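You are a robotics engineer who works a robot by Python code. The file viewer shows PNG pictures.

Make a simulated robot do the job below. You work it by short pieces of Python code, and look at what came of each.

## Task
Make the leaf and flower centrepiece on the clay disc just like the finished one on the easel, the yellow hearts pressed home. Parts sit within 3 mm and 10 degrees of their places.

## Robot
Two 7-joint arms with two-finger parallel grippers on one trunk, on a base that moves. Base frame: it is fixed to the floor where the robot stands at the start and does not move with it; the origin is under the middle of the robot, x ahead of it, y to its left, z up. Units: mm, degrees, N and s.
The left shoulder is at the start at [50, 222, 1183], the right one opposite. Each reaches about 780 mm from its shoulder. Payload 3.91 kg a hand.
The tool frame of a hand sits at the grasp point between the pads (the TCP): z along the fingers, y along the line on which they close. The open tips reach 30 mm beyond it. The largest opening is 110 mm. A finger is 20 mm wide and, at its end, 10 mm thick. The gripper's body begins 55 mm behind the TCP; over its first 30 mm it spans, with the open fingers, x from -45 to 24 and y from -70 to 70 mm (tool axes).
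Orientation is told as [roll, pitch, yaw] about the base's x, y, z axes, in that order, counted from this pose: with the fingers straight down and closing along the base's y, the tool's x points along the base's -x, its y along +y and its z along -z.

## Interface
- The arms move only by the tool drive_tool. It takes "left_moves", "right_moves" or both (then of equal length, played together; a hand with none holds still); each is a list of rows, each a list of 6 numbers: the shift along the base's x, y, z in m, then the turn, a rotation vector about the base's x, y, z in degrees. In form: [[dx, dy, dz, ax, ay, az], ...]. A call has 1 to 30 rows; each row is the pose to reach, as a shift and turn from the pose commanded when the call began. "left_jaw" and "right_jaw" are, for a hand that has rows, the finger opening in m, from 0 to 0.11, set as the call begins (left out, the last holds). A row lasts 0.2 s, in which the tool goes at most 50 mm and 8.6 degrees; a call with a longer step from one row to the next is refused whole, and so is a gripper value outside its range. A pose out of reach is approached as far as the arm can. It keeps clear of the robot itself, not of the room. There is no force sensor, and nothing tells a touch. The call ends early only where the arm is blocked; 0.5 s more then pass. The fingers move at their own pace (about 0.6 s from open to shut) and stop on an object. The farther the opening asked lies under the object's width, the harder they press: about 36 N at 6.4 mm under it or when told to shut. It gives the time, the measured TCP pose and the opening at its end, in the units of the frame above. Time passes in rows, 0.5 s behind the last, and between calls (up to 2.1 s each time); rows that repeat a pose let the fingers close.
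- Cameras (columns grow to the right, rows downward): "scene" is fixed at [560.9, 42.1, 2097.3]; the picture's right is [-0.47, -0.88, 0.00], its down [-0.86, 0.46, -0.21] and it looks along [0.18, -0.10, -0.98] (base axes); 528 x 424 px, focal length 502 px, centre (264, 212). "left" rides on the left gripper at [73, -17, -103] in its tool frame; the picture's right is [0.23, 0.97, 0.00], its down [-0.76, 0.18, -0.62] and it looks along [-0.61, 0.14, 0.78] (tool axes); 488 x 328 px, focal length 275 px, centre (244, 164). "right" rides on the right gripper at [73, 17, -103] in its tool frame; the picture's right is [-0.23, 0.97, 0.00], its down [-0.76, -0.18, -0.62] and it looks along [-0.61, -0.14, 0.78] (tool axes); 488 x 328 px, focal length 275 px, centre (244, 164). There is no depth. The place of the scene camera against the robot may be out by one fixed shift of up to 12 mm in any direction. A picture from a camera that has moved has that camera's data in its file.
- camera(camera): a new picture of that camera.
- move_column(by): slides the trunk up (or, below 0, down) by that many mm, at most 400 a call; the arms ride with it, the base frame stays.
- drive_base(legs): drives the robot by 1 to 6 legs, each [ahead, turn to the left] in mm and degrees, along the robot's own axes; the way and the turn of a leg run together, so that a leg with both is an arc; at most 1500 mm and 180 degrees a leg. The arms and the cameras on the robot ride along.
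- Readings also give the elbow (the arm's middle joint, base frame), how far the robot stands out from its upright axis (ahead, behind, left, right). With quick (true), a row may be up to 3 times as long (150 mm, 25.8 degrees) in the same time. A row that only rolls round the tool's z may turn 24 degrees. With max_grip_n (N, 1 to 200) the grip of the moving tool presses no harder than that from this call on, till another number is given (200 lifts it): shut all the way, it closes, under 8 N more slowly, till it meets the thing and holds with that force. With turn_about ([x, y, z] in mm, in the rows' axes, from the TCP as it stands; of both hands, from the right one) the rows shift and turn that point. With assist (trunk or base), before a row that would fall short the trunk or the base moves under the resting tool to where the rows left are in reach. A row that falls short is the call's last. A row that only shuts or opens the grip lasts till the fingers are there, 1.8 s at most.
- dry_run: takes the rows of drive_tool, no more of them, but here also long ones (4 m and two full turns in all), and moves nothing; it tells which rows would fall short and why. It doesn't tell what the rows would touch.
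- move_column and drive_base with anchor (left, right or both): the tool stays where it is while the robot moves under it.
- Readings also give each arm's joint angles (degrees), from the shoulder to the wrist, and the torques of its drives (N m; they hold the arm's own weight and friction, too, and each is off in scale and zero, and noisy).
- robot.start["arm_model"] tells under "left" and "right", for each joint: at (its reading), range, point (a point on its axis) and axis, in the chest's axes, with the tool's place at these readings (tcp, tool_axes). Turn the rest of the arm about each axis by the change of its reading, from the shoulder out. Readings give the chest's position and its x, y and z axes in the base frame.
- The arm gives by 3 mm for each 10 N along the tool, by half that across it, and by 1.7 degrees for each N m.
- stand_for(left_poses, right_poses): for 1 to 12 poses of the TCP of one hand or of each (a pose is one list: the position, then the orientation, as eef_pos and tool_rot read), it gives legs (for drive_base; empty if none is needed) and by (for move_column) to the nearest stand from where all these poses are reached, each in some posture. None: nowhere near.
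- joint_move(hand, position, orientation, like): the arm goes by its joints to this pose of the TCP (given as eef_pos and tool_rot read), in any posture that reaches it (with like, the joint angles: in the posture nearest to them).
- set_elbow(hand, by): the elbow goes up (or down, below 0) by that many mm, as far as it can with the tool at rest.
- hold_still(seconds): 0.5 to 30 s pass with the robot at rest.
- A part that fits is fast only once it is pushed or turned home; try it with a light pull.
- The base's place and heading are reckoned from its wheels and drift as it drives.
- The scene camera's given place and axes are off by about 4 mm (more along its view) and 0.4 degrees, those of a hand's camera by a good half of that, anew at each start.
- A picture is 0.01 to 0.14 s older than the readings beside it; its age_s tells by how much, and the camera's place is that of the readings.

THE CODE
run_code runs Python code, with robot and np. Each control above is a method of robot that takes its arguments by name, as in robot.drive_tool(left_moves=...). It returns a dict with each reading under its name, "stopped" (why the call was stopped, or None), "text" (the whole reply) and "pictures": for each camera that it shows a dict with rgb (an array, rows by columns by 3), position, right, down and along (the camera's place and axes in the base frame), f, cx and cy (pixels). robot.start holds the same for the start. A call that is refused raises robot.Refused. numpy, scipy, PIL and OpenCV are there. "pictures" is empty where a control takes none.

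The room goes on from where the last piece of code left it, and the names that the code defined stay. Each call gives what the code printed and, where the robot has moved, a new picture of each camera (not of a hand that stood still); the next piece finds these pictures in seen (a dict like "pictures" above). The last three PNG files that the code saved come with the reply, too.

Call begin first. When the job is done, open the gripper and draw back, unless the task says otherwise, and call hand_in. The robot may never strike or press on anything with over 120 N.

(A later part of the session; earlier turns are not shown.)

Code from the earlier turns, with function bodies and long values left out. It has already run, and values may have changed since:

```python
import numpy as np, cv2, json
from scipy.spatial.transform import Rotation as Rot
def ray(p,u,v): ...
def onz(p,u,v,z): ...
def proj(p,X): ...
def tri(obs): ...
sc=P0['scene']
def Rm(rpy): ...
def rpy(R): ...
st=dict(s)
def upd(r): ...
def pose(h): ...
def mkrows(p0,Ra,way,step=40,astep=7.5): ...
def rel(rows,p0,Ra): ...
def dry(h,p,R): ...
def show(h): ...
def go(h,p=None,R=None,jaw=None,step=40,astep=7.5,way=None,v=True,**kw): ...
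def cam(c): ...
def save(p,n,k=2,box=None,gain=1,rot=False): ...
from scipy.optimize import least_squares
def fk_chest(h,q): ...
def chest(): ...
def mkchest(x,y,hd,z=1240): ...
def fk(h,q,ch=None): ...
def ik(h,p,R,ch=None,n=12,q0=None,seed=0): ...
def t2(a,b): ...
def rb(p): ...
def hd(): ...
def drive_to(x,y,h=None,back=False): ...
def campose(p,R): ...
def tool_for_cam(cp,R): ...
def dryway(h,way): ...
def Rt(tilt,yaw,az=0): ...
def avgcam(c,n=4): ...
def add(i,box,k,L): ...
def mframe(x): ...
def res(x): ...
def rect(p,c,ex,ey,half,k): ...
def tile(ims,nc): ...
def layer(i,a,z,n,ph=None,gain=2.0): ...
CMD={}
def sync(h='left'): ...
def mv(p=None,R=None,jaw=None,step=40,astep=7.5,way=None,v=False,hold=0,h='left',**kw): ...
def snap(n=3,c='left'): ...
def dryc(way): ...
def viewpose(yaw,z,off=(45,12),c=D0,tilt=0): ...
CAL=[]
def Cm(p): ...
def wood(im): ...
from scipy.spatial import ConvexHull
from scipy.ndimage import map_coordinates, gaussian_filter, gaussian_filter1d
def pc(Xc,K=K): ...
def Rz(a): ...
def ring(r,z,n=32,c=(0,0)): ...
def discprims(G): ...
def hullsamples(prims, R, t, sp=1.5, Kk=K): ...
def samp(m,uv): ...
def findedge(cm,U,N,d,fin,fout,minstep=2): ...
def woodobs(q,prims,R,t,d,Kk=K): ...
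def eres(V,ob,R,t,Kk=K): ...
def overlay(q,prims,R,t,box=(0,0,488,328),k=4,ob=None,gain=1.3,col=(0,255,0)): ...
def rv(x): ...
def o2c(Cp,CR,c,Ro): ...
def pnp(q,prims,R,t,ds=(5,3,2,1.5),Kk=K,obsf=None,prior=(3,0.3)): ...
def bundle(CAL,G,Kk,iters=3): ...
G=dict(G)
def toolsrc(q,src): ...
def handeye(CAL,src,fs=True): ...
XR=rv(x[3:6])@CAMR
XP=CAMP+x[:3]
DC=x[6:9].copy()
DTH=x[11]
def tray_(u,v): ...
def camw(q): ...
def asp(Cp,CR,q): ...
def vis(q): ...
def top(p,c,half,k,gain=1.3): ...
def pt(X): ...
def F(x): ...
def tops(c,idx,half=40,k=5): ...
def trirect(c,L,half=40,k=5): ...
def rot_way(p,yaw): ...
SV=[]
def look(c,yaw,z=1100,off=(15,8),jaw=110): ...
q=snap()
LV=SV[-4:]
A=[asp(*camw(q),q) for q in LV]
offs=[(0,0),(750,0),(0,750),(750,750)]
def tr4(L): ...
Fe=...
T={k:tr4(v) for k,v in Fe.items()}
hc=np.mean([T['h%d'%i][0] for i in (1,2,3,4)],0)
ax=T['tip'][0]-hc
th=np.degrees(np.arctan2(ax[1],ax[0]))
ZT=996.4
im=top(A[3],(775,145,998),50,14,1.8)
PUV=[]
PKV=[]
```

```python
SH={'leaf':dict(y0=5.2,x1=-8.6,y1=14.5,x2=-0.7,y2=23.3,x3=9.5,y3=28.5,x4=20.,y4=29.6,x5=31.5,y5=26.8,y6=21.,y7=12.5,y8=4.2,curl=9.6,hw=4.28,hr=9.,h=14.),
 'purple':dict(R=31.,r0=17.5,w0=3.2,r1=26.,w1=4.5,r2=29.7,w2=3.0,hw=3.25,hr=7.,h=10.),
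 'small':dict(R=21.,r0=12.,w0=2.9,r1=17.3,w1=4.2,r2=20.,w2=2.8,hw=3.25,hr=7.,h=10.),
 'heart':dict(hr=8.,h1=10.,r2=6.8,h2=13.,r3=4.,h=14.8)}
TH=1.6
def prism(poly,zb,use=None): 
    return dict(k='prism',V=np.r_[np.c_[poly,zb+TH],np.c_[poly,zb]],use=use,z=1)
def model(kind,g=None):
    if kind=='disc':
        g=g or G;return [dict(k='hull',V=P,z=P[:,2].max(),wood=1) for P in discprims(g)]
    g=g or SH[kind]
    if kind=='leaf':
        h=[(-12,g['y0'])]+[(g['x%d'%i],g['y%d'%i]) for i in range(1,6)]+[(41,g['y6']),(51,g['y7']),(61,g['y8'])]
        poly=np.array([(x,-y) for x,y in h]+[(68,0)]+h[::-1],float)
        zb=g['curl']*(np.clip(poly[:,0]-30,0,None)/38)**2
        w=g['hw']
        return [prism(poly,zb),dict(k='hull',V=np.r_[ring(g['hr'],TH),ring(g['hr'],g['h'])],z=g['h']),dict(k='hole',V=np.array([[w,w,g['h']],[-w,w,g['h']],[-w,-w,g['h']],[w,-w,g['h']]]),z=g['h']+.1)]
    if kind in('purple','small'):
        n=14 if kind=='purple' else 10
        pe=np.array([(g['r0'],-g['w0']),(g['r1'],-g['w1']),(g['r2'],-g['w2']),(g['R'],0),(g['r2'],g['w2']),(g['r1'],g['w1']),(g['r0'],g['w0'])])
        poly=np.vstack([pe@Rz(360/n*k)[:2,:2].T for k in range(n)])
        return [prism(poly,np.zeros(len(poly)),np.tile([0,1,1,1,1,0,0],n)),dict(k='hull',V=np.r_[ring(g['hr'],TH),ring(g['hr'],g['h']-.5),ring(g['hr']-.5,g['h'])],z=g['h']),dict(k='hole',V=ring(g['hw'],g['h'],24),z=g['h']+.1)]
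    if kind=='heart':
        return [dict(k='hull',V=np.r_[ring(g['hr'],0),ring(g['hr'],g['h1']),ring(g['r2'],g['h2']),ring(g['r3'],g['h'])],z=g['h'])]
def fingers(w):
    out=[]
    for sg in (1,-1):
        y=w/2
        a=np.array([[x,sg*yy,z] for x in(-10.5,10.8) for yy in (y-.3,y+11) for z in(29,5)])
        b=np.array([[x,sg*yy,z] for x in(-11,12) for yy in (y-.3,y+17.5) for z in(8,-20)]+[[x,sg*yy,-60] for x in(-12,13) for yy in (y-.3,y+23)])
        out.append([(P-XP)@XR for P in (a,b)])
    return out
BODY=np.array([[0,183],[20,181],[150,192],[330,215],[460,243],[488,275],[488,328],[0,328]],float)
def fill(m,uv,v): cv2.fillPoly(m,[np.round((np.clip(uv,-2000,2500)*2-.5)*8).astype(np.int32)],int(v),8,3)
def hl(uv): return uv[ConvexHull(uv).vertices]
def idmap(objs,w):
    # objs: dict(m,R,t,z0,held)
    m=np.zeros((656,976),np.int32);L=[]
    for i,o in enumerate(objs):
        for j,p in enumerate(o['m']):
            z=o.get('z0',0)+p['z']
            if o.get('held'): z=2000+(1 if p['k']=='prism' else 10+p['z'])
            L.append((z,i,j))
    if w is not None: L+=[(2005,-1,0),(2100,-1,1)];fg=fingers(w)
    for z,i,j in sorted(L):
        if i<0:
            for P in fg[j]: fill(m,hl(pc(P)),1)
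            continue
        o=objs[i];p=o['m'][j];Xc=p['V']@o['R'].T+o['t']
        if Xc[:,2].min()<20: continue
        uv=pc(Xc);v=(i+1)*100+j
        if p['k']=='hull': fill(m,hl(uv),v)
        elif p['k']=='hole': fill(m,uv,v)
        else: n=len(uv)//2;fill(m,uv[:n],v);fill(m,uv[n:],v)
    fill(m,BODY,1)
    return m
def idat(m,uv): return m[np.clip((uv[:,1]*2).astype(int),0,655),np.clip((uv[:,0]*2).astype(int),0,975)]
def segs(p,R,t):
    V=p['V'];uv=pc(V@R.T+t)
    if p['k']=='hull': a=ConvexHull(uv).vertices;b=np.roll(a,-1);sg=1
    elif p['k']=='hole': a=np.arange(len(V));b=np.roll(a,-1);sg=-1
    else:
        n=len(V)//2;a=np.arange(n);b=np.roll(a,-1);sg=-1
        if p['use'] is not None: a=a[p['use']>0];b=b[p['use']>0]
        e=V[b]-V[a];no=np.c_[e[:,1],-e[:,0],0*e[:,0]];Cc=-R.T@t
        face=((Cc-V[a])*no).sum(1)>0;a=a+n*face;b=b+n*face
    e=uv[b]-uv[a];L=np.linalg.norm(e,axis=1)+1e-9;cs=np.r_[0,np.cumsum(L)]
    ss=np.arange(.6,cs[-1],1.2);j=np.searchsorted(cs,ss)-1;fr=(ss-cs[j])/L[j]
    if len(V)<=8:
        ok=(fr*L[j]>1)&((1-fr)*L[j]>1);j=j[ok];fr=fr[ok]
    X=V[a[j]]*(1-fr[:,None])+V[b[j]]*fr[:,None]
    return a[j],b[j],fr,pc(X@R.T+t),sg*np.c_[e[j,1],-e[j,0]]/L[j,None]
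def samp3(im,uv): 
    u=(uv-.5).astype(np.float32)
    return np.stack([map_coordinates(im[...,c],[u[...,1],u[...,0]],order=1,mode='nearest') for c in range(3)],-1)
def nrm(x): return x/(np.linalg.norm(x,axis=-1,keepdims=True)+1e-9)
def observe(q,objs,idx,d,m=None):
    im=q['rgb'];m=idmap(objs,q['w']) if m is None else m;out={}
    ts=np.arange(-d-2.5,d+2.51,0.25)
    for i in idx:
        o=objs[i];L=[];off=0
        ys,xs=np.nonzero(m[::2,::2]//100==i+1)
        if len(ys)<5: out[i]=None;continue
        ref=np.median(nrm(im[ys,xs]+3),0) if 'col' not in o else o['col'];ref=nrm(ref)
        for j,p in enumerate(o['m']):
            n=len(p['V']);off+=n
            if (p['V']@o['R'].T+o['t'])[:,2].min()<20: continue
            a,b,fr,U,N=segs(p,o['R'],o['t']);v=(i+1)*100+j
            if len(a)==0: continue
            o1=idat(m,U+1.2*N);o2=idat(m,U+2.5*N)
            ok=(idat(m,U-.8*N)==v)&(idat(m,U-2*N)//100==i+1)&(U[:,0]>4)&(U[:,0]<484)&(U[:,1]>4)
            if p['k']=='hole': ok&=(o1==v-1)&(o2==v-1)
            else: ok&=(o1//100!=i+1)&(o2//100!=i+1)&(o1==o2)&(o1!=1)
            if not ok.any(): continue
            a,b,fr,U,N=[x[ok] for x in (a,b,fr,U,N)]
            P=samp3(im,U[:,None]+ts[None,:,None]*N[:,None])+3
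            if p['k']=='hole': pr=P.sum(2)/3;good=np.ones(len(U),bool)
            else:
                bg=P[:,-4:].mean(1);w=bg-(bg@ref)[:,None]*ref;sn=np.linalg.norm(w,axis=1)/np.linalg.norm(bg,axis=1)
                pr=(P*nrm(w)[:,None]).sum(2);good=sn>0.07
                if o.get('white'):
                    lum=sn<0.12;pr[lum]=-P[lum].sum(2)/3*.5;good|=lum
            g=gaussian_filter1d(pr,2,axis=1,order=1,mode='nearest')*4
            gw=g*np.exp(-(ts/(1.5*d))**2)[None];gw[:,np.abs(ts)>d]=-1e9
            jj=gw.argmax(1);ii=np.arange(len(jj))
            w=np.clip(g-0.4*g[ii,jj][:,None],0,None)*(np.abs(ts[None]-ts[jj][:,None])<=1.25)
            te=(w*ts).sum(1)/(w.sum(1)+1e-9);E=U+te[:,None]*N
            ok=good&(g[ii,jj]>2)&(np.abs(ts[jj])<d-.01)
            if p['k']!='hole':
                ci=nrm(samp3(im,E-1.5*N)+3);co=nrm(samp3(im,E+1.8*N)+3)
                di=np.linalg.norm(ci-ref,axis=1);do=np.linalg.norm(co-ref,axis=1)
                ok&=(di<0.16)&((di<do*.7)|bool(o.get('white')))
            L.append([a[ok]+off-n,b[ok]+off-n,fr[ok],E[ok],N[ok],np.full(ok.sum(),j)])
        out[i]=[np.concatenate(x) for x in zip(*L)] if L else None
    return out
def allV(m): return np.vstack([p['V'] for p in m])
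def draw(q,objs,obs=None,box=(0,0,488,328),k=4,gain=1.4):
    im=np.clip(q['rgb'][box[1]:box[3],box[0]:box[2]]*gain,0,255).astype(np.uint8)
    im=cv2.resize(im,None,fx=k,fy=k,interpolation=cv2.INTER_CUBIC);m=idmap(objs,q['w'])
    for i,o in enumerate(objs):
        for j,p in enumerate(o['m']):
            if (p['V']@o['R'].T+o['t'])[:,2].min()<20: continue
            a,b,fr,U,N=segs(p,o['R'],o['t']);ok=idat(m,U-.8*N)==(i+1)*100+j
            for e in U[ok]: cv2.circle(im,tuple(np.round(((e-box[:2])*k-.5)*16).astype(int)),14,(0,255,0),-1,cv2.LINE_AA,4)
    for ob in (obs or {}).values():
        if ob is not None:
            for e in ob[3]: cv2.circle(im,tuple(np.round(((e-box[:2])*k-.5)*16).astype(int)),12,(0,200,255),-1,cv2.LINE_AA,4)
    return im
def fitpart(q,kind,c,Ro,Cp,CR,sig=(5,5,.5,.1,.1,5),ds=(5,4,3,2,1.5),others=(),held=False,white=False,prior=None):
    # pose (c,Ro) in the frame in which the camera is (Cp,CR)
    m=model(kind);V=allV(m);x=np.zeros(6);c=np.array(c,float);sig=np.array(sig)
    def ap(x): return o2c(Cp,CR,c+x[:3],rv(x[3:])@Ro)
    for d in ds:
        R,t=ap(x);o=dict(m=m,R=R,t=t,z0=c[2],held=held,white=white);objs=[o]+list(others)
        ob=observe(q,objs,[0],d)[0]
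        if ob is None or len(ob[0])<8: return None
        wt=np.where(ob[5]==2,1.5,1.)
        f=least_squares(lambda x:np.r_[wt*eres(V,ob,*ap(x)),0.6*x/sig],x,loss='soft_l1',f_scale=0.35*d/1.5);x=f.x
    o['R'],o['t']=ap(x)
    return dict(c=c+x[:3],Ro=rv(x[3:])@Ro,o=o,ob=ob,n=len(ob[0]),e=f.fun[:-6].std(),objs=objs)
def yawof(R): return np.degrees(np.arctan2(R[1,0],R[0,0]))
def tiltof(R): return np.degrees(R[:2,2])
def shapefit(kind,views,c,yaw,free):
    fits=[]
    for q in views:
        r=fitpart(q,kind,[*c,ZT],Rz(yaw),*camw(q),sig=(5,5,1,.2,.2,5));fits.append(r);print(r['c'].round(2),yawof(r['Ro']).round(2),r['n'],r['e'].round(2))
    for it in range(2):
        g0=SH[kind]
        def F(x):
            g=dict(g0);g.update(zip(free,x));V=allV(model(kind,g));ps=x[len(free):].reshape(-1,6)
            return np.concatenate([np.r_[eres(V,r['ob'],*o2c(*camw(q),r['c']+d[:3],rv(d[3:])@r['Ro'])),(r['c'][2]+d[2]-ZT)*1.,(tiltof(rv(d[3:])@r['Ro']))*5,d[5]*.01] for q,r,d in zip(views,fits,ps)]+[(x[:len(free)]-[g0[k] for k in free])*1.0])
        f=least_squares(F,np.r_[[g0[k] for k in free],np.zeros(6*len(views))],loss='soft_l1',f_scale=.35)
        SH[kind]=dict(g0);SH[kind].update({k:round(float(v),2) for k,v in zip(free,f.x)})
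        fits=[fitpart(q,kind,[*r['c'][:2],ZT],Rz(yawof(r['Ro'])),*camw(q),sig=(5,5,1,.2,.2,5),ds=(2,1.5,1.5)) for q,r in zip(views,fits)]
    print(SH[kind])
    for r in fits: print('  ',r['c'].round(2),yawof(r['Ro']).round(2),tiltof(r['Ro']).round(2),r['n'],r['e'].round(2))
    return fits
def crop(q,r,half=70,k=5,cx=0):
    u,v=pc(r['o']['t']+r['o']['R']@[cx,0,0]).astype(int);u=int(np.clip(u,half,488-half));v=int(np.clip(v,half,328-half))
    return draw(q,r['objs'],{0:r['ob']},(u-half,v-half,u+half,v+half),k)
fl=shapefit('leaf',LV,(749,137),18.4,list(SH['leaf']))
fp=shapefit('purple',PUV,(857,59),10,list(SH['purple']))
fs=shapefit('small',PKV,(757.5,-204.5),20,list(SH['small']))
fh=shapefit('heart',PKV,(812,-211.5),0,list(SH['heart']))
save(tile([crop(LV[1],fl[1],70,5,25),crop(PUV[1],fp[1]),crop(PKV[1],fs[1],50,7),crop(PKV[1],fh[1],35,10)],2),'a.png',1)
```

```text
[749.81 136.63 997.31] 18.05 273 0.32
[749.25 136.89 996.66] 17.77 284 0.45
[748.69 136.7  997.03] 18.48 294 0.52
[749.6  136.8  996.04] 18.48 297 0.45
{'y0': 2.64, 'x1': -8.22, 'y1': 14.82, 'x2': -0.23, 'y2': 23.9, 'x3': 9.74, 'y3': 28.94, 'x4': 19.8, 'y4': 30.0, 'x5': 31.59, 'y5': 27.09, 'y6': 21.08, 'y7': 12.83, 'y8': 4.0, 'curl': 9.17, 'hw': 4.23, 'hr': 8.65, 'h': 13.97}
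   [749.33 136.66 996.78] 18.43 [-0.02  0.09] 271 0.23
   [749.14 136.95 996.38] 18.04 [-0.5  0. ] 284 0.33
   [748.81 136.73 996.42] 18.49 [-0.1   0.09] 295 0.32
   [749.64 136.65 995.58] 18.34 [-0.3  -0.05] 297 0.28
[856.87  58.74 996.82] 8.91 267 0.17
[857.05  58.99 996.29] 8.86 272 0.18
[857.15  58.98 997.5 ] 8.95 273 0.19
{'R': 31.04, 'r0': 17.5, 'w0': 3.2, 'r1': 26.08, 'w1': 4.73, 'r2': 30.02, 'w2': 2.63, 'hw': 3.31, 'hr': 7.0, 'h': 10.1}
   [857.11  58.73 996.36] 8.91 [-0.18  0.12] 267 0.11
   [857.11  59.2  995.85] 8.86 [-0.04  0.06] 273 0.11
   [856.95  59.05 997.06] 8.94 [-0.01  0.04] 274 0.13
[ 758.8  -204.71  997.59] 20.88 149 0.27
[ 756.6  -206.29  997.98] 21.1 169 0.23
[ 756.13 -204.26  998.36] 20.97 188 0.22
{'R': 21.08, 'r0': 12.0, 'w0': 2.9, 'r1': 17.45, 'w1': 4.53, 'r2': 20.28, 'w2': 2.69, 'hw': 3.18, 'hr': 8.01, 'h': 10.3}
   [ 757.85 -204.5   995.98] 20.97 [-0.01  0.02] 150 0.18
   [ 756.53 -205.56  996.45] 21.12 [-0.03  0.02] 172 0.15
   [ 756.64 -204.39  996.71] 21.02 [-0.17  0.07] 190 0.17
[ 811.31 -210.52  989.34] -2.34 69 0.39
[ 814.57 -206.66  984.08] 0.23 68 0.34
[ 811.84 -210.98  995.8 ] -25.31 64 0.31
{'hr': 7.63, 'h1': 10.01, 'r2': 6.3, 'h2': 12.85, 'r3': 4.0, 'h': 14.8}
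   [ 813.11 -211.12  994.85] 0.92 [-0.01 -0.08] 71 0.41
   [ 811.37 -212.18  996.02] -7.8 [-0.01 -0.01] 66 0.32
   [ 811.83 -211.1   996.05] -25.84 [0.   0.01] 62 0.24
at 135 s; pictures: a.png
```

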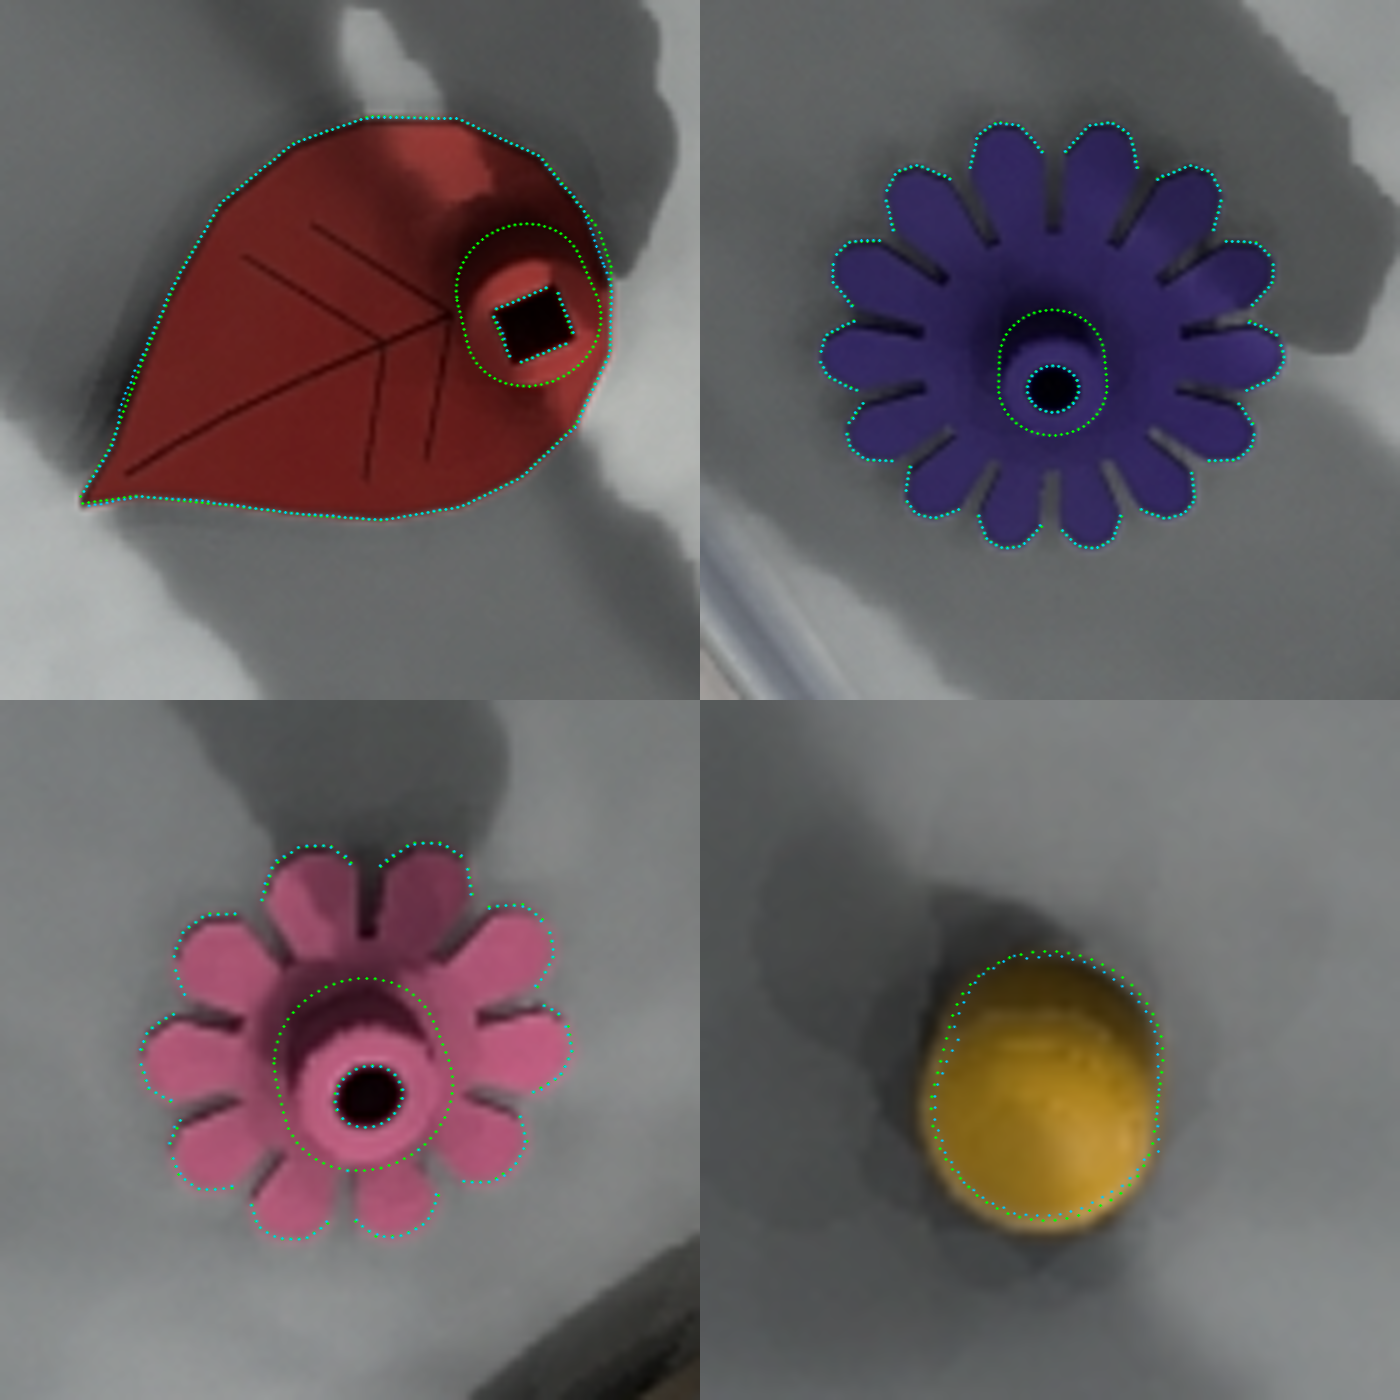

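```python
def observe(q,objs,idx,d,m=None):
    im=q['rgb'];m=idmap(objs,q['w']) if m is None else m;out={}
    ts=np.arange(-d-2.5,d+2.51,0.25)
    for i in idx:
        o=objs[i];L=[];off=0
        ys,xs=np.nonzero(m[::2,::2]//100==i+1)
        if len(ys)<5: out[i]=None;continue
        ref=np.median(nrm(im[ys,xs]+3),0) if o.get('col') is None else o['col'];ref=nrm(ref)
        heart=len(o['m'])==1
        for j,p in enumerate(o['m']):
            n=len(p['V']);off+=n
            if (p['V']@o['R'].T+o['t'])[:,2].min()<20: continue
            if len(o['m'])==3 and j==1: continue
            a,b,fr,U,N=segs(p,o['R'],o['t']);v=(i+1)*100+j
            if len(a)==0: continue
            o1=idat(m,U+1.2*N);o2=idat(m,U+2.5*N)
            ok=(idat(m,U-.8*N)==v)&(idat(m,U-2*N)//100==i+1)&(U[:,0]>4)&(U[:,0]<484)&(U[:,1]>4)
            if p['k']=='hole': ok&=(o1==v-1)&(o2==v-1)&(not o.get('nohole'))
            else: ok&=(o1//100!=i+1)&(o2//100!=i+1)&(o1==o2)&((o1!=1)|(heart and bool(o.get('held'))))
            if not ok.any(): continue
            a,b,fr,U,N=[x[ok] for x in (a,b,fr,U,N)]
            P=samp3(im,U[:,None]+ts[None,:,None]*N[:,None])+3
            if p['k']=='hole': pr=P.sum(2)/3;good=np.ones(len(U),bool)
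            else:
                bg=nrm(P[:,-4:].mean(1));w=bg-(bg@ref)[:,None]*ref;sn=np.linalg.norm(w,axis=1)
                wa=ref-(bg@ref)[:,None]*bg
                W=-nrm(wa) if (heart or p.get('wood')) else nrm(nrm(w)*0.7-nrm(wa))
                pr=(P*W[:,None]).sum(2);good=sn>0.07
                if o.get('white'):
                    lum=sn<0.10;pr[lum]=-P[lum].sum(2)/3*.5;good|=lum
            g=gaussian_filter1d(pr,2,axis=1,order=1,mode='nearest')*4
            gw=g*np.exp(-(ts/(1.5*d))**2)[None];gw[:,np.abs(ts)>d]=-1e9
            jj=gw.argmax(1);ii=np.arange(len(jj))
            w=np.clip(g-0.4*g[ii,jj][:,None],0,None)*(np.abs(ts[None]-ts[jj][:,None])<=1.25)
            te=(w*ts).sum(1)/(w.sum(1)+1e-9);E=U+te[:,None]*N
            ok=good&(g[ii,jj]>1.5)&(np.abs(ts[jj])<d-.01)
            if p['k']!='hole':
                ci=nrm(samp3(im,E-(2.5 if heart else 1.5)*N)+3);co=nrm(samp3(im,E+1.8*N)+3)
                di=np.linalg.norm(ci-ref,axis=1);do=np.linalg.norm(co-ref,axis=1)
                ok&=(di<(0.25 if heart else 0.16))&((di<do*.7)|bool(o.get('white')))
            L.append([a[ok]+off-n,b[ok]+off-n,fr[ok],E[ok],N[ok],np.full(ok.sum(),j)])
        out[i]=[np.concatenate(x) for x in zip(*L)] if L else None
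    return out
SH['small']['hr']=7.;SH['leaf'].update(hr=9.,y0=4.5,x1=-8.4);SH['heart']=dict(hr=8.,h1=10.,r2=6.8,h2=13.,r3=4.,h=14.8)
fl=shapefit('leaf',LV,(749,137),18.4,[k for k in SH['leaf'] if k!='hr'])
fp=shapefit('purple',PUV,(857,59),9,[k for k in SH['purple'] if k!='hr'])
fs=shapefit('small',PKV,(757,-204.8),21,[k for k in SH['small'] if k!='hr'])
fh=shapefit('heart',PKV,(812,-211.5),0,list(SH['heart']))
save(tile([crop(LV[1],fl[1],70,5,25),crop(PKV[0],fh[0],35,10),crop(PKV[2],fh[2],35,10),crop(PKV[1],fh[1],35,10)],2),'a.png',1)
```

```text
[749.11 136.81 996.35] 18.43 247 0.23
[749.15 137.35 995.64] 18.08 283 0.31
[749.09 136.85 995.92] 18.54 293 0.36
[749.87 136.51 995.02] 18.53 297 0.31
{'y0': 2.24, 'x1': -8.19, 'y1': 14.75, 'x2': -0.11, 'y2': 23.93, 'x3': 9.8, 'y3': 28.9, 'x4': 19.81, 'y4': 29.96, 'x5': 31.55, 'y5': 27.05, 'y6': 21.06, 'y7': 12.71, 'y8': 3.94, 'curl': 9.09, 'hw': 4.23, 'hr': 9.0, 'h': 13.96}
   [749.25 136.68 996.77] 18.56 [-0.04  0.15] 246 0.18
   [749.09 136.97 996.33] 18.24 [-0.4  0. ] 283 0.28
   [748.75 136.73 996.56] 18.53 [-0.08  0.07] 294 0.32
   [749.56 136.73 995.8 ] 18.35 [-0.19 -0.07] 297 0.28
[857.27  58.74 996.11] 8.93 266 0.12
[857.16  59.44 995.44] 8.86 272 0.11
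[856.71  59.16 996.63] 8.94 274 0.12
{'R': 31.0, 'r0': 17.5, 'w0': 3.2, 'r1': 26.05, 'w1': 4.69, 'r2': 30.03, 'w2': 2.59, 'hw': 3.32, 'hr': 7.0, 'h': 10.0}
   [857.14  58.74 996.36] 8.93 [-0.1   0.13] 266 0.1
   [857.14  59.32 995.7 ] 8.87 [-0.04  0.13] 272 0.11
   [856.81  59.12 996.87] 8.93 [-0.06  0.06] 273 0.12
[ 757.12 -204.33  995.04] 20.92 147 0.15
[ 756.47 -205.01  995.57] 21.07 170 0.12
[ 756.86 -204.43  996.32] 21.02 190 0.15
{'R': 21.01, 'r0': 12.0, 'w0': 2.9, 'r1': 17.41, 'w1': 4.45, 'r2': 20.2, 'w2': 2.68, 'hw': 3.18, 'hr': 7.0, 'h': 9.97}
   [ 757.61 -204.44  995.9 ] 20.94 [-0.04  0.03] 146 0.13
   [ 756.5  -205.38  996.4 ] 21.11 [-0.03  0.05] 168 0.13
   [ 756.61 -204.37  997.14] 21.02 [-0.11  0.05] 189 0.14
[ 811.51 -210.67  990.7 ] -1.28 76 0.11
[ 812.16 -211.43  995.21] -2.78 69 0.2
[ 816.15 -211.68  990.69] -1.75 64 0.13
{'hr': 7.67, 'h1': 9.69, 'r2': 6.58, 'h2': 12.11, 'r3': 4.0, 'h': 14.8}
   [ 813.14 -211.18  996.22] 0.09 [0.01 0.03] 74 0.16
   [ 811.84 -211.92  996.67] -3.21 [-0.02  0.01] 66 0.11
   [ 812.93 -211.09  996.07] -2.14 [-0.01 -0.02] 61 0.12
at 135 s; pictures: a.png
```

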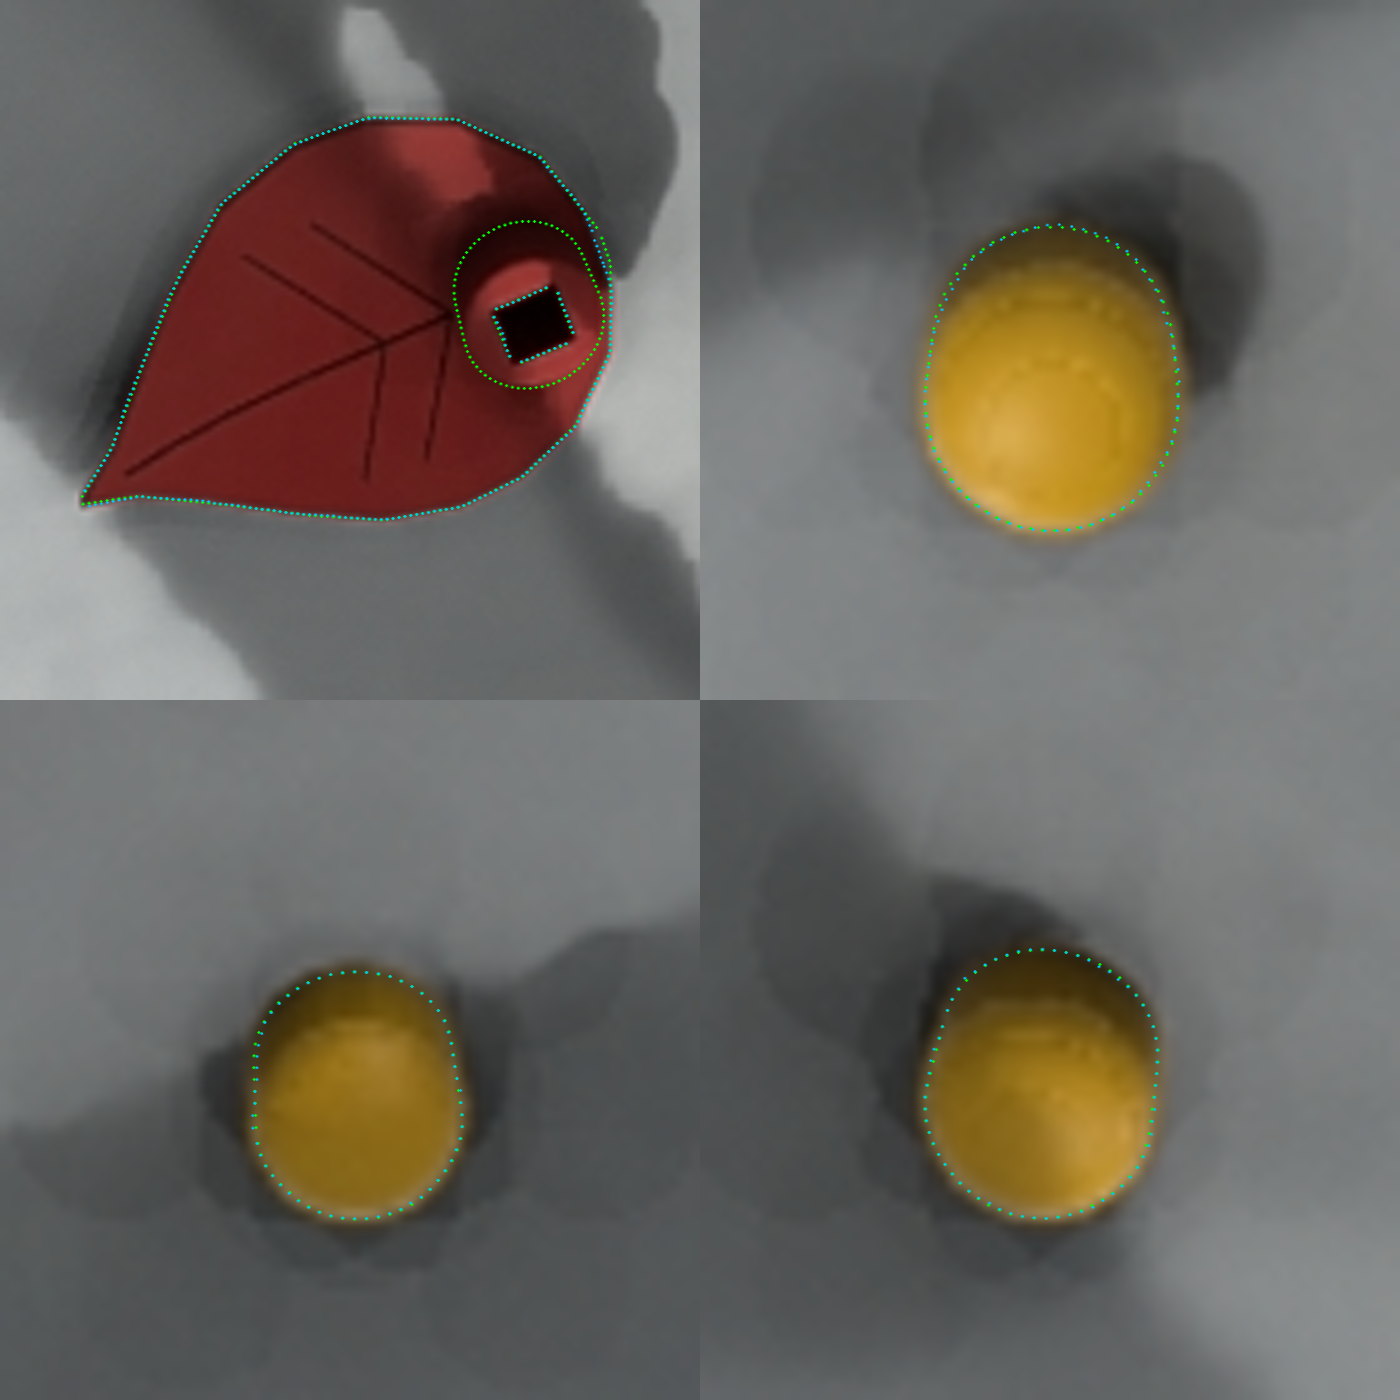

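```python
ZT=996.35
raw=dict(oA=('leaf',(383,783),(369,694)),oB=('leaf',(684,488),(718,571)),bA=('leaf',(822,403),(840,486)),oC=('leaf',(1038,403),(950,405)),r2=('leaf',(1104,585),(1182,634)),bB=('leaf',(1309,728),(1217,708)),oD=('leaf',(1084,795),(1137,876)),
 puA=('purple',(270,824)),puB=('purple',(604,604)),puC=('purple',(1058,512)),puD=('purple',(949,949)),pk2=('small',(981,566)),pk1=('small',(1027,873)),w2=('small',(1031,646)),w1=('small',(1084,706)),y4=('heart',(929,333)),y3=('heart',(954,499)),y2=('heart',(1189,777)),y1=('heart',(1053,928)))
def sxy(uv,z): return onz(sc,uv[0]/3,uv[1]/3,z)[:2]
src=np.array([sxy(raw[k][1],1006) for k in('pk1','pk2','puB','y3')]+[sxy((856,738),1016)]);dst=np.array([(542.5,-127.2),(757,-204.8),(857,59),(812.6,-211.4),DC[:2]])
Ms,_=cv2.estimateAffinePartial2D(src,dst,method=cv2.LMEDS);print(Ms,(src@Ms[:,:2].T+Ms[:,2]-dst).round(1))
def s2o(uv,z): return Ms[:,:2]@sxy(uv,z)+Ms[:,2]
PARTS={}
for k,v in raw.items():
    c=s2o(v[1],1010 if v[0]=='leaf' else 1006);y=0
    if v[0]=='leaf': d=s2o(v[2],1007)-c;y=np.degrees(np.arctan2(d[1],d[0]))
    PARTS[k]=dict(kind=v[0],c=c,yaw=y)
PARTS['r1']=dict(kind='leaf',c=np.array([749.2,136.8]),yaw=18.4)
W1=s2o((465*3,246*3),992);W2=s2o((282*3,0),992);print('wall',W1,W2)
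sh=fk('left',st['left_joint angles'])[2][1];print(sh)
wn=np.array([-(W2-W1)[1],(W2-W1)[0]]);wn/=np.linalg.norm(wn)
for k,v in PARTS.items(): print(k,v['c'].round(1),round(v['yaw']),'reach',np.linalg.norm(v['c']-sh[:2]).round(),'wall',((v['c']-W1)@wn).round())
DM=model('disc');PLACED={}
def scene_objs(R,t):
    o=[dict(m=DM,R=R,t=t,z0=0,col=WOOD)]
    for k,v in PLACED.items(): o.append(dict(m=model(v['kind']),R=R@v['Ro'],t=R@v['c']+t,z0=v['c'][2],white=k[0]=='w',name=k,nohole=v['kind']!='leaf'))
    return o
q=CAL[1];m=idmap([dict(m=DM,R=q['R'],t=q['t'])],110);ys,xs=np.nonzero(m[::2,::2]>=100);WOOD=nrm(np.median(nrm(q['rgb'][ys,xs]+3),0));print(WOOD)
def fitdisc(q,held=None,ds=(4,2.5,1.5,1.5),sig=(2,2,2,.2,.2,.25),skip=()):
    tp,tR=toolsrc(q,'avg');x=np.zeros(6);sig=np.array(sig)
    def tl(x): return tp+x[:3],rv(x[3:])@tR
    def ap(x): p,R=tl(x);return o2c(p+R@XP,R@XR,DC,Rz(DTH))
    for d in ds:
        objs=scene_objs(*ap(x));n=len(objs)
        if held is not None: objs.append(held)
        obs=observe(q,objs,[i for i in range(n) if objs[i].get('name') not in skip],d);Xs=[];Es=[];Ns=[];Ws=[]
        for i,ob in obs.items():
            if ob is None: continue
            V=allV(objs[i]['m']);X=V[ob[0]]*(1-ob[2][:,None])+V[ob[1]]*ob[2][:,None]
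            if i>0: v=PLACED[objs[i]['name']];X=X@v['Ro'].T+v['c']
            Xs.append(X);Es.append(ob[3]);Ns.append(ob[4]);Ws.append(np.full(len(X),1. if i==0 else .6))
        X,E,N,Wt=[np.concatenate(a) for a in (Xs,Es,Ns,Ws)]
        def F(x): R,t=ap(x);return np.r_[Wt*((pc(X@R.T+t)-E)*N).sum(1),.6*x/sig]
        f=least_squares(F,x,loss='soft_l1',f_scale=.3*d/1.5);x=f.x
    p,R=tl(x);objs=scene_objs(*ap(x))+([held] if held is not None else [])
    return dict(p=p,R=R,x=x,objs=objs,obs=obs,n=len(X),nw=int((Wt==1).sum()),e=f.fun[:-6].std(),sd=.4*np.sqrt(np.diag(np.linalg.inv(f.jac.T@f.jac))))
for q in CAL[:6]:
    r=fitdisc(q);Cp,CR=vis(q);R=CR@XR.T;print((r['p']-(Cp-R@XP)).round(2),r['x'].round(2),r['n'],r['e'].round(2),r['sd'].round(2))
```

```text
[[ 0.9988336  -0.02483175  8.37854359]
 [ 0.02483175  0.9988336  -7.66354516]] [[-0.  -0.1]
 [ 0.2 -0.1]
 [ 0.1  0. ]
 [-0.3  0.1]
 [-2.3  0.5]]
wall [ 506.92952398 -419.36883859] [1232.77932771 -335.44956789]
[ 450.52758  140.36898 1239.2    ]
oA [807.6 258. ] -14 reach 376.0 wall 638.0
oB [910.1 -32.9] 176 reach 491.0 wall 338.0
bA [ 923.8 -156.2] 165 reach 558.0 wall 214.0
oC [ 850.  -303.1] 64 reach 597.0 wall 76.0
r2 [ 702.7 -278.6] -149 reach 489.0 wall 117.0
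bB [ 542.3 -359.7] 50 reach 508.0 wall 55.0
oD [ 573.  -189.9] -175 reach 352.0 wall 220.0
puA [817.8 343.3] 0 reach 420.0 wall 722.0
puB [857.1  59. ] 0 reach 415.0 wall 435.0
puC [ 768.2 -276.4] 0 reach 524.0 wall 112.0
puD [520.4 -52.5] 0 reach 205.0 wall 363.0
pk2 [ 757.2 -204.9] 0 reach 462.0 wall 184.0
pk1 [ 542.5 -127.3] 0 reach 283.0 wall 286.0
w2 [ 686.9 -209.1] 0 reach 422.0 wall 188.0
w1 [ 630.1 -222.3] 0 reach 405.0 wall 182.0
y4 [ 938.9 -256.6] 0 reach 629.0 wall 112.0
y3 [ 812.3 -211.3] 0 reach 505.0 wall 172.0
y2 [ 550.3 -265.1] 0 reach 418.0 wall 148.0
y1 [ 500.2 -125.4] 0 reach 270.0 wall 293.0
r1 [749.2 136.8] 18 reach 299.0 wall 525.0
[0.7350503  0.56217337 0.3790279 ]
[-0.16  0.03 -0.17] [ 0.18 -0.18 -1.01 -0.02 -0.04  0.06] 517 0.31 [0.11 0.11 0.12 0.06 0.06 0.02]
[-0.01  0.06  0.06] [ 0.27  0.35 -1.15  0.07 -0.01 -0.01] 553 0.28 [0.08 0.09 0.09 0.05 0.05 0.02]
[-0.08  0.07 -0.02] [ 0.64 -0.34 -0.92 -0.05 -0.04 -0.07] 523 0.25 [0.12 0.12 0.11 0.06 0.06 0.02]
[0.01 0.02 0.  ] [-0.05  0.53 -0.46 -0.05  0.01 -0.01] 518 0.33 [0.09 0.09 0.08 0.06 0.05 0.02]
[-0.11  0.18 -0.01] [ 0.11 -0.88 -0.83  0.02 -0.05  0.22] 451 0.28 [0.19 0.19 0.18 0.07 0.08 0.03]
[-0.19  0.22 -0.08] [ 0.15 -0.01 -1.13  0.08 -0.12  0.08] 420 0.29 [0.21 0.22 0.13 0.1  0.09 0.03]
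at 135 s; pictures: none, as the robot has not moved
```

```python
DC[2]+=0.9
def phase(q,kind,c,Cp,CR,z=None,white=False):
    n=14 if kind=='purple' else 10;r=28 if kind=='purple' else 18.5;best=None
    t=np.arange(0,360,2.);z=ZT if z is None else z
    X=np.c_[c[0]+r*np.cos(np.radians(t)),c[1]+r*np.sin(np.radians(t)),np.full(len(t),z+1.2)]
    uv=pc((X-Cp)@CR);P=samp3(q['rgb'],uv)+3
    m=idmap([],q['w']);ok=(idat(m,uv)==0)&(uv[:,1]>1)&(uv[:,0]>1)&(uv[:,0]<487)
    v=P.sum(1) if white else -nrm(P)[:,1]
    v=(v-v[ok].mean())*ok
    return np.degrees(np.angle((v*np.exp(1j*n*np.radians(t))).sum()))/n
def locate(q,name,Cp,CR,sig=(5,5,1,.2,.2,5),ds=(6,4,3,2,1.5)):
    v=PARTS[name];k=v['kind'];c=v['c'];y=v['yaw'];wh=name[0]=='w'
    if k in('purple','small'): y=phase(q,k,c,Cp,CR,white=wh)
    return fitpart(q,k,[*c[:2],ZT],Rz(y),Cp,CR,sig=sig,white=wh,ds=ds)
def camof(r): return r['p']+r['R']@XP,r['R']@XR
for i,q in enumerate(CAL):
    Cp,CR=camof(fitdisc(q))
    for nm in('pk1','pk2','w1','w2','puD','puB','oD','oB'):
        uv=pc((np.r_[PARTS[nm]['c'],ZT]-Cp)@CR)
        if 25<uv[0]<465 and 22<uv[1]<175 and idat(idmap([],110),uv[None])[0]==0:
            r=locate(q,nm,Cp,CR,sig=(5,5,3,.1,.1,5))
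            if r: print(i,nm,r['c'].round(2),yawof(r['Ro']).round(1),r['n'],r['e'].round(2))
```

```text
0 pk2 [ 757.6  -204.67  996.77] -15.1 126 0.13
1 w2 [ 689.1  -212.14  992.98] 15.0 140 0.4
2 w2 [ 689.23 -214.33  992.45] 14.9 86 0.31
2 puB [860.28  59.91 994.32] 9.0 75 0.12
2 oD [ 572.87 -189.46  996.43] -173.5 167 0.22
3 pk1 [ 542.05 -128.52  995.69] 7.2 100 0.13
3 oB [909.3  -32.79 996.57] 174.9 168 0.14
4 pk2 [ 758.62 -205.63  995.48] -15.1 76 0.13
4 w1 [ 630.93 -225.96  993.  ] 12.0 118 0.31
6 pk1 [ 542.22 -127.3   996.15] 7.1 128 0.11
6 puD [517.63 -50.74 994.41] 4.4 189 0.12
7 pk1 [ 541.11 -127.32  995.78] 7.0 82 0.15
7 oD [ 571.41 -189.1   995.64] -173.1 146 0.25
8 w1 [ 624.57 -227.15  991.05] 11.9 94 0.31
8 w2 [ 684.   -212.59  992.26] 14.8 124 0.36
9 pk2 [ 757.44 -205.83  996.12] -15.1 129 0.13
10 pk2 [ 757.36 -205.49  995.77] -15.1 125 0.1
10 w2 [ 685.92 -212.46  992.95] 14.3 59 0.23
11 pk1 [ 541.02 -126.53  994.52] 7.1 105 0.14
at 135 s; pictures: none, as the robot has not moved
```

```python
TIP=28.5
OFF=np.zeros(3);ROFF=np.eye(3)
def curyaw():
    y=rpy(CMD['left'][1])[2];p=CMD['left'][0];sh=fk('left',st['left_joint angles'])[2][1]
    az=np.degrees(np.arctan2(p[1]-sh[1],p[0]-sh[0]));est=st['left_joint angles'][6]+az+117
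    return y+360*np.round((est-y)/360)
def learn(p,R,a=1.):
    global OFF,ROFF
    OFF=OFF+a*((p-CMD['left'][0])-OFF)
    ROFF=rv(a*Rot.from_matrix(R@CMD['left'][1].T@ROFF.T).as_rotvec(degrees=True))@ROFF
def cmdof(p,R): return np.array(p,float)-OFF,ROFF.T@R
def travel(xy,yaw,z,zt=1115,jaw=None,Rf=None):
    p0,R0_=CMD['left'];y0=curyaw();way=[];xy=np.array(xy[:2],float)
    if p0[2]+OFF[2]<zt-1: way.append((np.r_[p0[:2],zt-OFF[2]],R0_))
    n=int(max(1,np.ceil(abs(yaw-y0)/60)))
    for i in range(1,n+1):
        a=i/n;way.append(cmdof(np.r_[(p0[:2]+OFF[:2])*(1-a)+xy*a,zt],Rm([0,0,y0+(yaw-y0)*a])))
    way.append(cmdof(np.r_[xy,z],Rm([0,0,yaw]) if Rf is None else Rf))
    d=dryc(way)
    if not d.startswith('every'): raise RuntimeError(d)
    mv(way=way,jaw=jaw,hold=1,astep=8.3,step=45)
def nudge(dp,dr=(0,0,0),step=10,hold=1,**kw):
    p,R=CMD['left'];return mv(p+np.array(dp,float),rv(dr)@R,step=step,hold=hold,**kw)
HUB=dict(leaf=18,purple=14,small=14,heart=16);GZ=dict(leaf=3.6,purple=3.1,small=3.1,heart=3.5)
def approach(name,yaw,zt=1115):
    v=PARTS[name];k=v['kind'];R=Rm([0,0,yaw])
    travel(v['c'][:2]+(R@[8,-4,0])[:2],yaw,1068,jaw=100,zt=zt)
    q=snap(2);learn(*toolsrc(q,'avg'))
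    r=locate(q,name,*camw(q));print(name,'hover',r['c'].round(1),yawof(r['Ro']).round(1),r['n'],r['e'].round(2))
    return q,r
def accept(name,r): PARTS[name]['c']=r['c'][:2].copy();PARTS[name]['yaw']=yawof(r['Ro'])
def descend(name,yaw,dz=13):
    v=PARTS[name];k=v['kind'];R=Rm([0,0,yaw])
    mv(*cmdof(np.r_[v['c'],ZT+GZ[k]+TIP+dz],R),jaw=HUB[k]+14,step=15,hold=3)
    q=snap(2);tp,tR=toolsrc(q,'avg');learn(tp,tR,.5)
    r=fitpart(q,k,[*v['c'],ZT],Rz(v['yaw']),*camw(q),sig=(3,3,.7 if k!='heart' else .3,.15,.15,3),ds=(4,3,2,1.5),white=name[0]=='w')
    d=r['c']+[0,0,GZ[k]+TIP]-tp
    print(name,'low',r['c'].round(2),yawof(r['Ro']).round(1),r['n'],r['e'].round(2),'to go',d.round(2))
    r['d']=d;r['tool']=(tR.T@(r['c']-tp-d),tR.T@r['Ro']);r['dr']=Rot.from_matrix(R@tR.T).as_rotvec(degrees=True)
    return q,r
q,r=approach('r1',198.4);accept('r1',r);a=crop(q,r,100,4,15)
q,r=descend('r1',PARTS['r1']['yaw']+180);save(np.hstack([a,crop(q,r,100,4,15)]),'a.png',1);show('left')
```

```text
Traceback (most recent call last):
  File "code46", line 42, in <module>
    q,r=approach('r1',198.4);accept('r1',r);a=crop(q,r,100,4,15)
        ~~~~~~~~^^^^^^^^^^^^
  File "code46", line 28, in approach
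    travel(v['c'][:2]+(R@[8,-4,0])[:2],yaw,1068,jaw=100,zt=zt)
    ~~~~~~^^^^^^^^^^^^^^^^^^^^^^^^^^^^^^^^^^^^^^^^^^^^^^^^^^^^
  File "code46", line 21, in travel
    if not d.startswith('every'): raise RuntimeError(d)
                                  ^^^^^^^^^^^^^^^^^^^^^
RuntimeError: left hand would fall short: row 11, 12, 13, 14 (row 11: joint 7 at its end (1 is at the shoulder); short by 12.0 mm and 130.0 degrees; another posture of the arm reaches the last pose; with assist the robot looks for a place from which the rows are in reach)
at 135 s; pictures: scene
```

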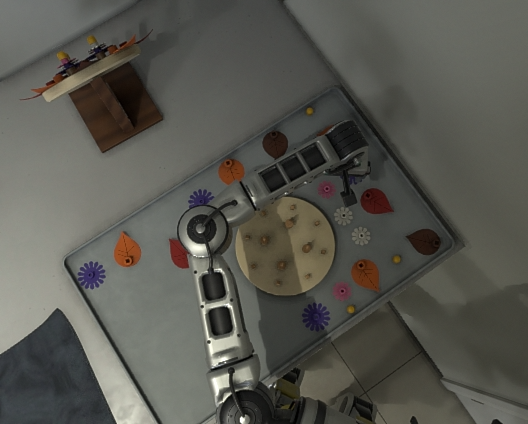

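```python
show('left');print(curyaw())
for q in SV+CAL:
    p=q['tp'];az=np.degrees(np.arctan2(p[1]-sh[1],p[0]-sh[0]));print(p.round(),rpy(q['tR']).round(),q['q'].round(),round(az),round((rpy(q['tR'])[2]-q['q'][6]-az)%360))
```

```text
left [771.9, -211.8, 1075.7] [0.2, -0.2, -29.7] w 109.9 q [91.8, 42.6, -87.9, 78.9, -89.5, 93.6, -121.8] elb [738.5, 73.4, 1248.3] stop None t 134.7
-30.000000000000004
[ 842.  137. 1080.] [-0.  0. 60.] [ 123.  103. -110.  104.  -94.  103.  -67.] 0 127
[ 827.  146. 1079.] [ -0.   0. -20.] [ 123.  106. -109.  108.  -94.  105. -146.] 1 125
[ 853.  149. 1079.] [  0.   0. 140.] [ 125.  104. -112.  101.  -95.  103.   10.] 1 129
[ 790.  139. 1072.] [ -0.   0. 140.] [ 117.  109. -104.  117.  -93.  104.   20.] 0 120
[ 781.  128. 1073.] [-0.  0. 70.] [ 116.  108. -105.  119.  -92.  103.  -47.] -2 119
[ 767.  132. 1074.] [-0.  0. -0.] [ 117.  110. -105.  122.  -92.  104. -116.] -1 117
[ 765.  142. 1073.] [ -0.   0. -56.] [ 109.  112.  -98.  123.  -91.  102. -173.] 0 117
[ 845.   54. 1066.] [  0.  -0. -19.] [ 104.   89. -101.  101.  -89.   93. -136.] -12 128
[ 858.   50. 1065.] [-0. -0. 60.] [ 99.  87. -96.  97. -89.  92. -58.] -12 130
[ 867.   62. 1066.] [  0.  -0. 141.] [ 95.  88. -92.  95. -89.  93.  20.] -11 131
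[ 795. -207. 1074.] [  0.  -0. 150.] [ 94.  43. -91.  74. -88.  93.  53.] -45 142
[ 787. -221. 1075.] [ 0. -0. 60.] [ 93.  40. -90.  73. -88.  93. -35.] -47 143
[ 772. -212. 1076.] [  0.  -0. -30.] [  92.   43.  -88.   79.  -90.   94. -122.] -48 140
[ 661.  -98. 1129.] [ 0.  0. 40.] [ 126.   59. -115.  120.  -71.   87.  -32.] -49 121
[ 653.  -71. 1115.] [-0.  0.  0.] [ 124.   65. -114.  127.  -75.   88.  -70.] -46 117
[ 647.  -36. 1134.] [ -0.   0. -45.] [ 126.   72. -110.  131.  -72.   94. -116.] -42 113
[ 684.  -41. 1114.] [  0.   0. -80.] [ 122.   74. -111.  126.  -77.   93. -158.] -38 116
[ 628.  -47. 1174.] [  0.  -0. -20.] [ 130.   66. -106.  129.  -65.   97.  -86.] -47 113
[ 687.  -91. 1153.] [ 0. 15. 20.] [ 124.   66. -112.  110.  -60.   89.  -66.] -44 131
[ 693.  -91. 1124.] [ 0.  0. 80.] [ 128.   61. -121.  116.  -73.   86.    1.] -44 123
[ 712.  -81. 1112.] [  0.  -0. 120.] [ 128.   64. -122.  115.  -75.   86.   37.] -40 123
[ 735.  -64. 1143.] [  0.   0. 160.] [ 133.   67. -123.  112.  -73.   91.   72.] -36 124
[ 702.  -43. 1114.] [   0.    0. -160.] [ 131.   72. -122.  122.  -77.   90.  118.] -36 118
[ 697.  -59. 1154.] [  -0.   15. -180.] [ 136.   65. -120.  127.  -82.   94.  108.] -39 111
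[ 701. -138. 1173.] [ -0. -10. 100.] [ 123.   46. -112.   96.  -65.  100.   18.] -48 130
at 135 s; pictures: none, as the robot has not moved
```

```python
def rel(rows,p0,Ra):
    out=[];prev=np.zeros(3)
    for p,R in rows:
        v=Rot.from_matrix(R@Ra.T).as_rotvec(degrees=True);a=np.linalg.norm(v)
        if a>1e-6:
            c=[v*(1+360*k/a) for k in(-1,0,1)];v=min(c,key=lambda x:np.linalg.norm(x-prev))
        prev=v;out.append(list((p-p0)/1000)+list(v))
    return out
def mv(p=None,R=None,jaw=None,step=40,astep=7.5,way=None,v=False,hold=0,h='left',tol=9,**kw):
    p0,Ra=CMD[h]
    if way is None: way=[(p0 if p is None else p,Ra if R is None else R)]
    rows=mkrows(p0,Ra,way,step,astep);rows+=[rows[-1]]*hold
    while rows:
        rr=rel(rows[:30],p0,Ra);n=len(rr)
        big=[i for i,x in enumerate(rr) if np.linalg.norm(x[3:])>172]
        if big: n=big[0]
        ch,rows=rows[:n],rows[n:]
        a={h+'_moves':rr[:n]}
        if jaw is not None: a[h+'_jaw']=jaw/1000
        r=upd(robot.drive_tool(**a,**kw))
        p0,Ra=ch[-1];CMD[h]=(p0.copy(),Ra.copy())
        pm,Rr=pose(h)
        e=np.linalg.norm(pm-OFF-p0);ea=np.degrees(Rot.from_matrix(Rr@Ra.T).magnitude())
        if r['stopped'] or e>tol or ea>3 or 'short' in r['text']:
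            print('OFF',r['stopped'],e,ea,r['text'][:700]);sync(h);OFF[:]=0;raise RuntimeError('move fell short')
    if v: show(h)
    return r
q,r=approach('r1',198.4);accept('r1',r);a=crop(q,r,100,4,15)
q,r=descend('r1',PARTS['r1']['yaw']+180);save(np.hstack([a,crop(q,r,100,4,15)]),'a.png',1);show('left');print(OFF)
```

```text
r1 hover [750.2 136.8 996.7] 18.3 266 0.15
r1 low [749.32 136.72 997.59] 18.4 250 0.19 to go [ -1.28   0.57 -13.37]
left [749.6, 135.9, 1043.7] [0.1, 0.1, -161.8] w 31.5 q [88.7, 112.5, -89.3, 126.3, -90.0, 89.2, 83.7] elb [614.1, 389.5, 1233.3] stop None t 143.0
[-1.49900279  1.16704725 -0.1655596 ]
at 143 s; pictures: scene, left, a.png
```

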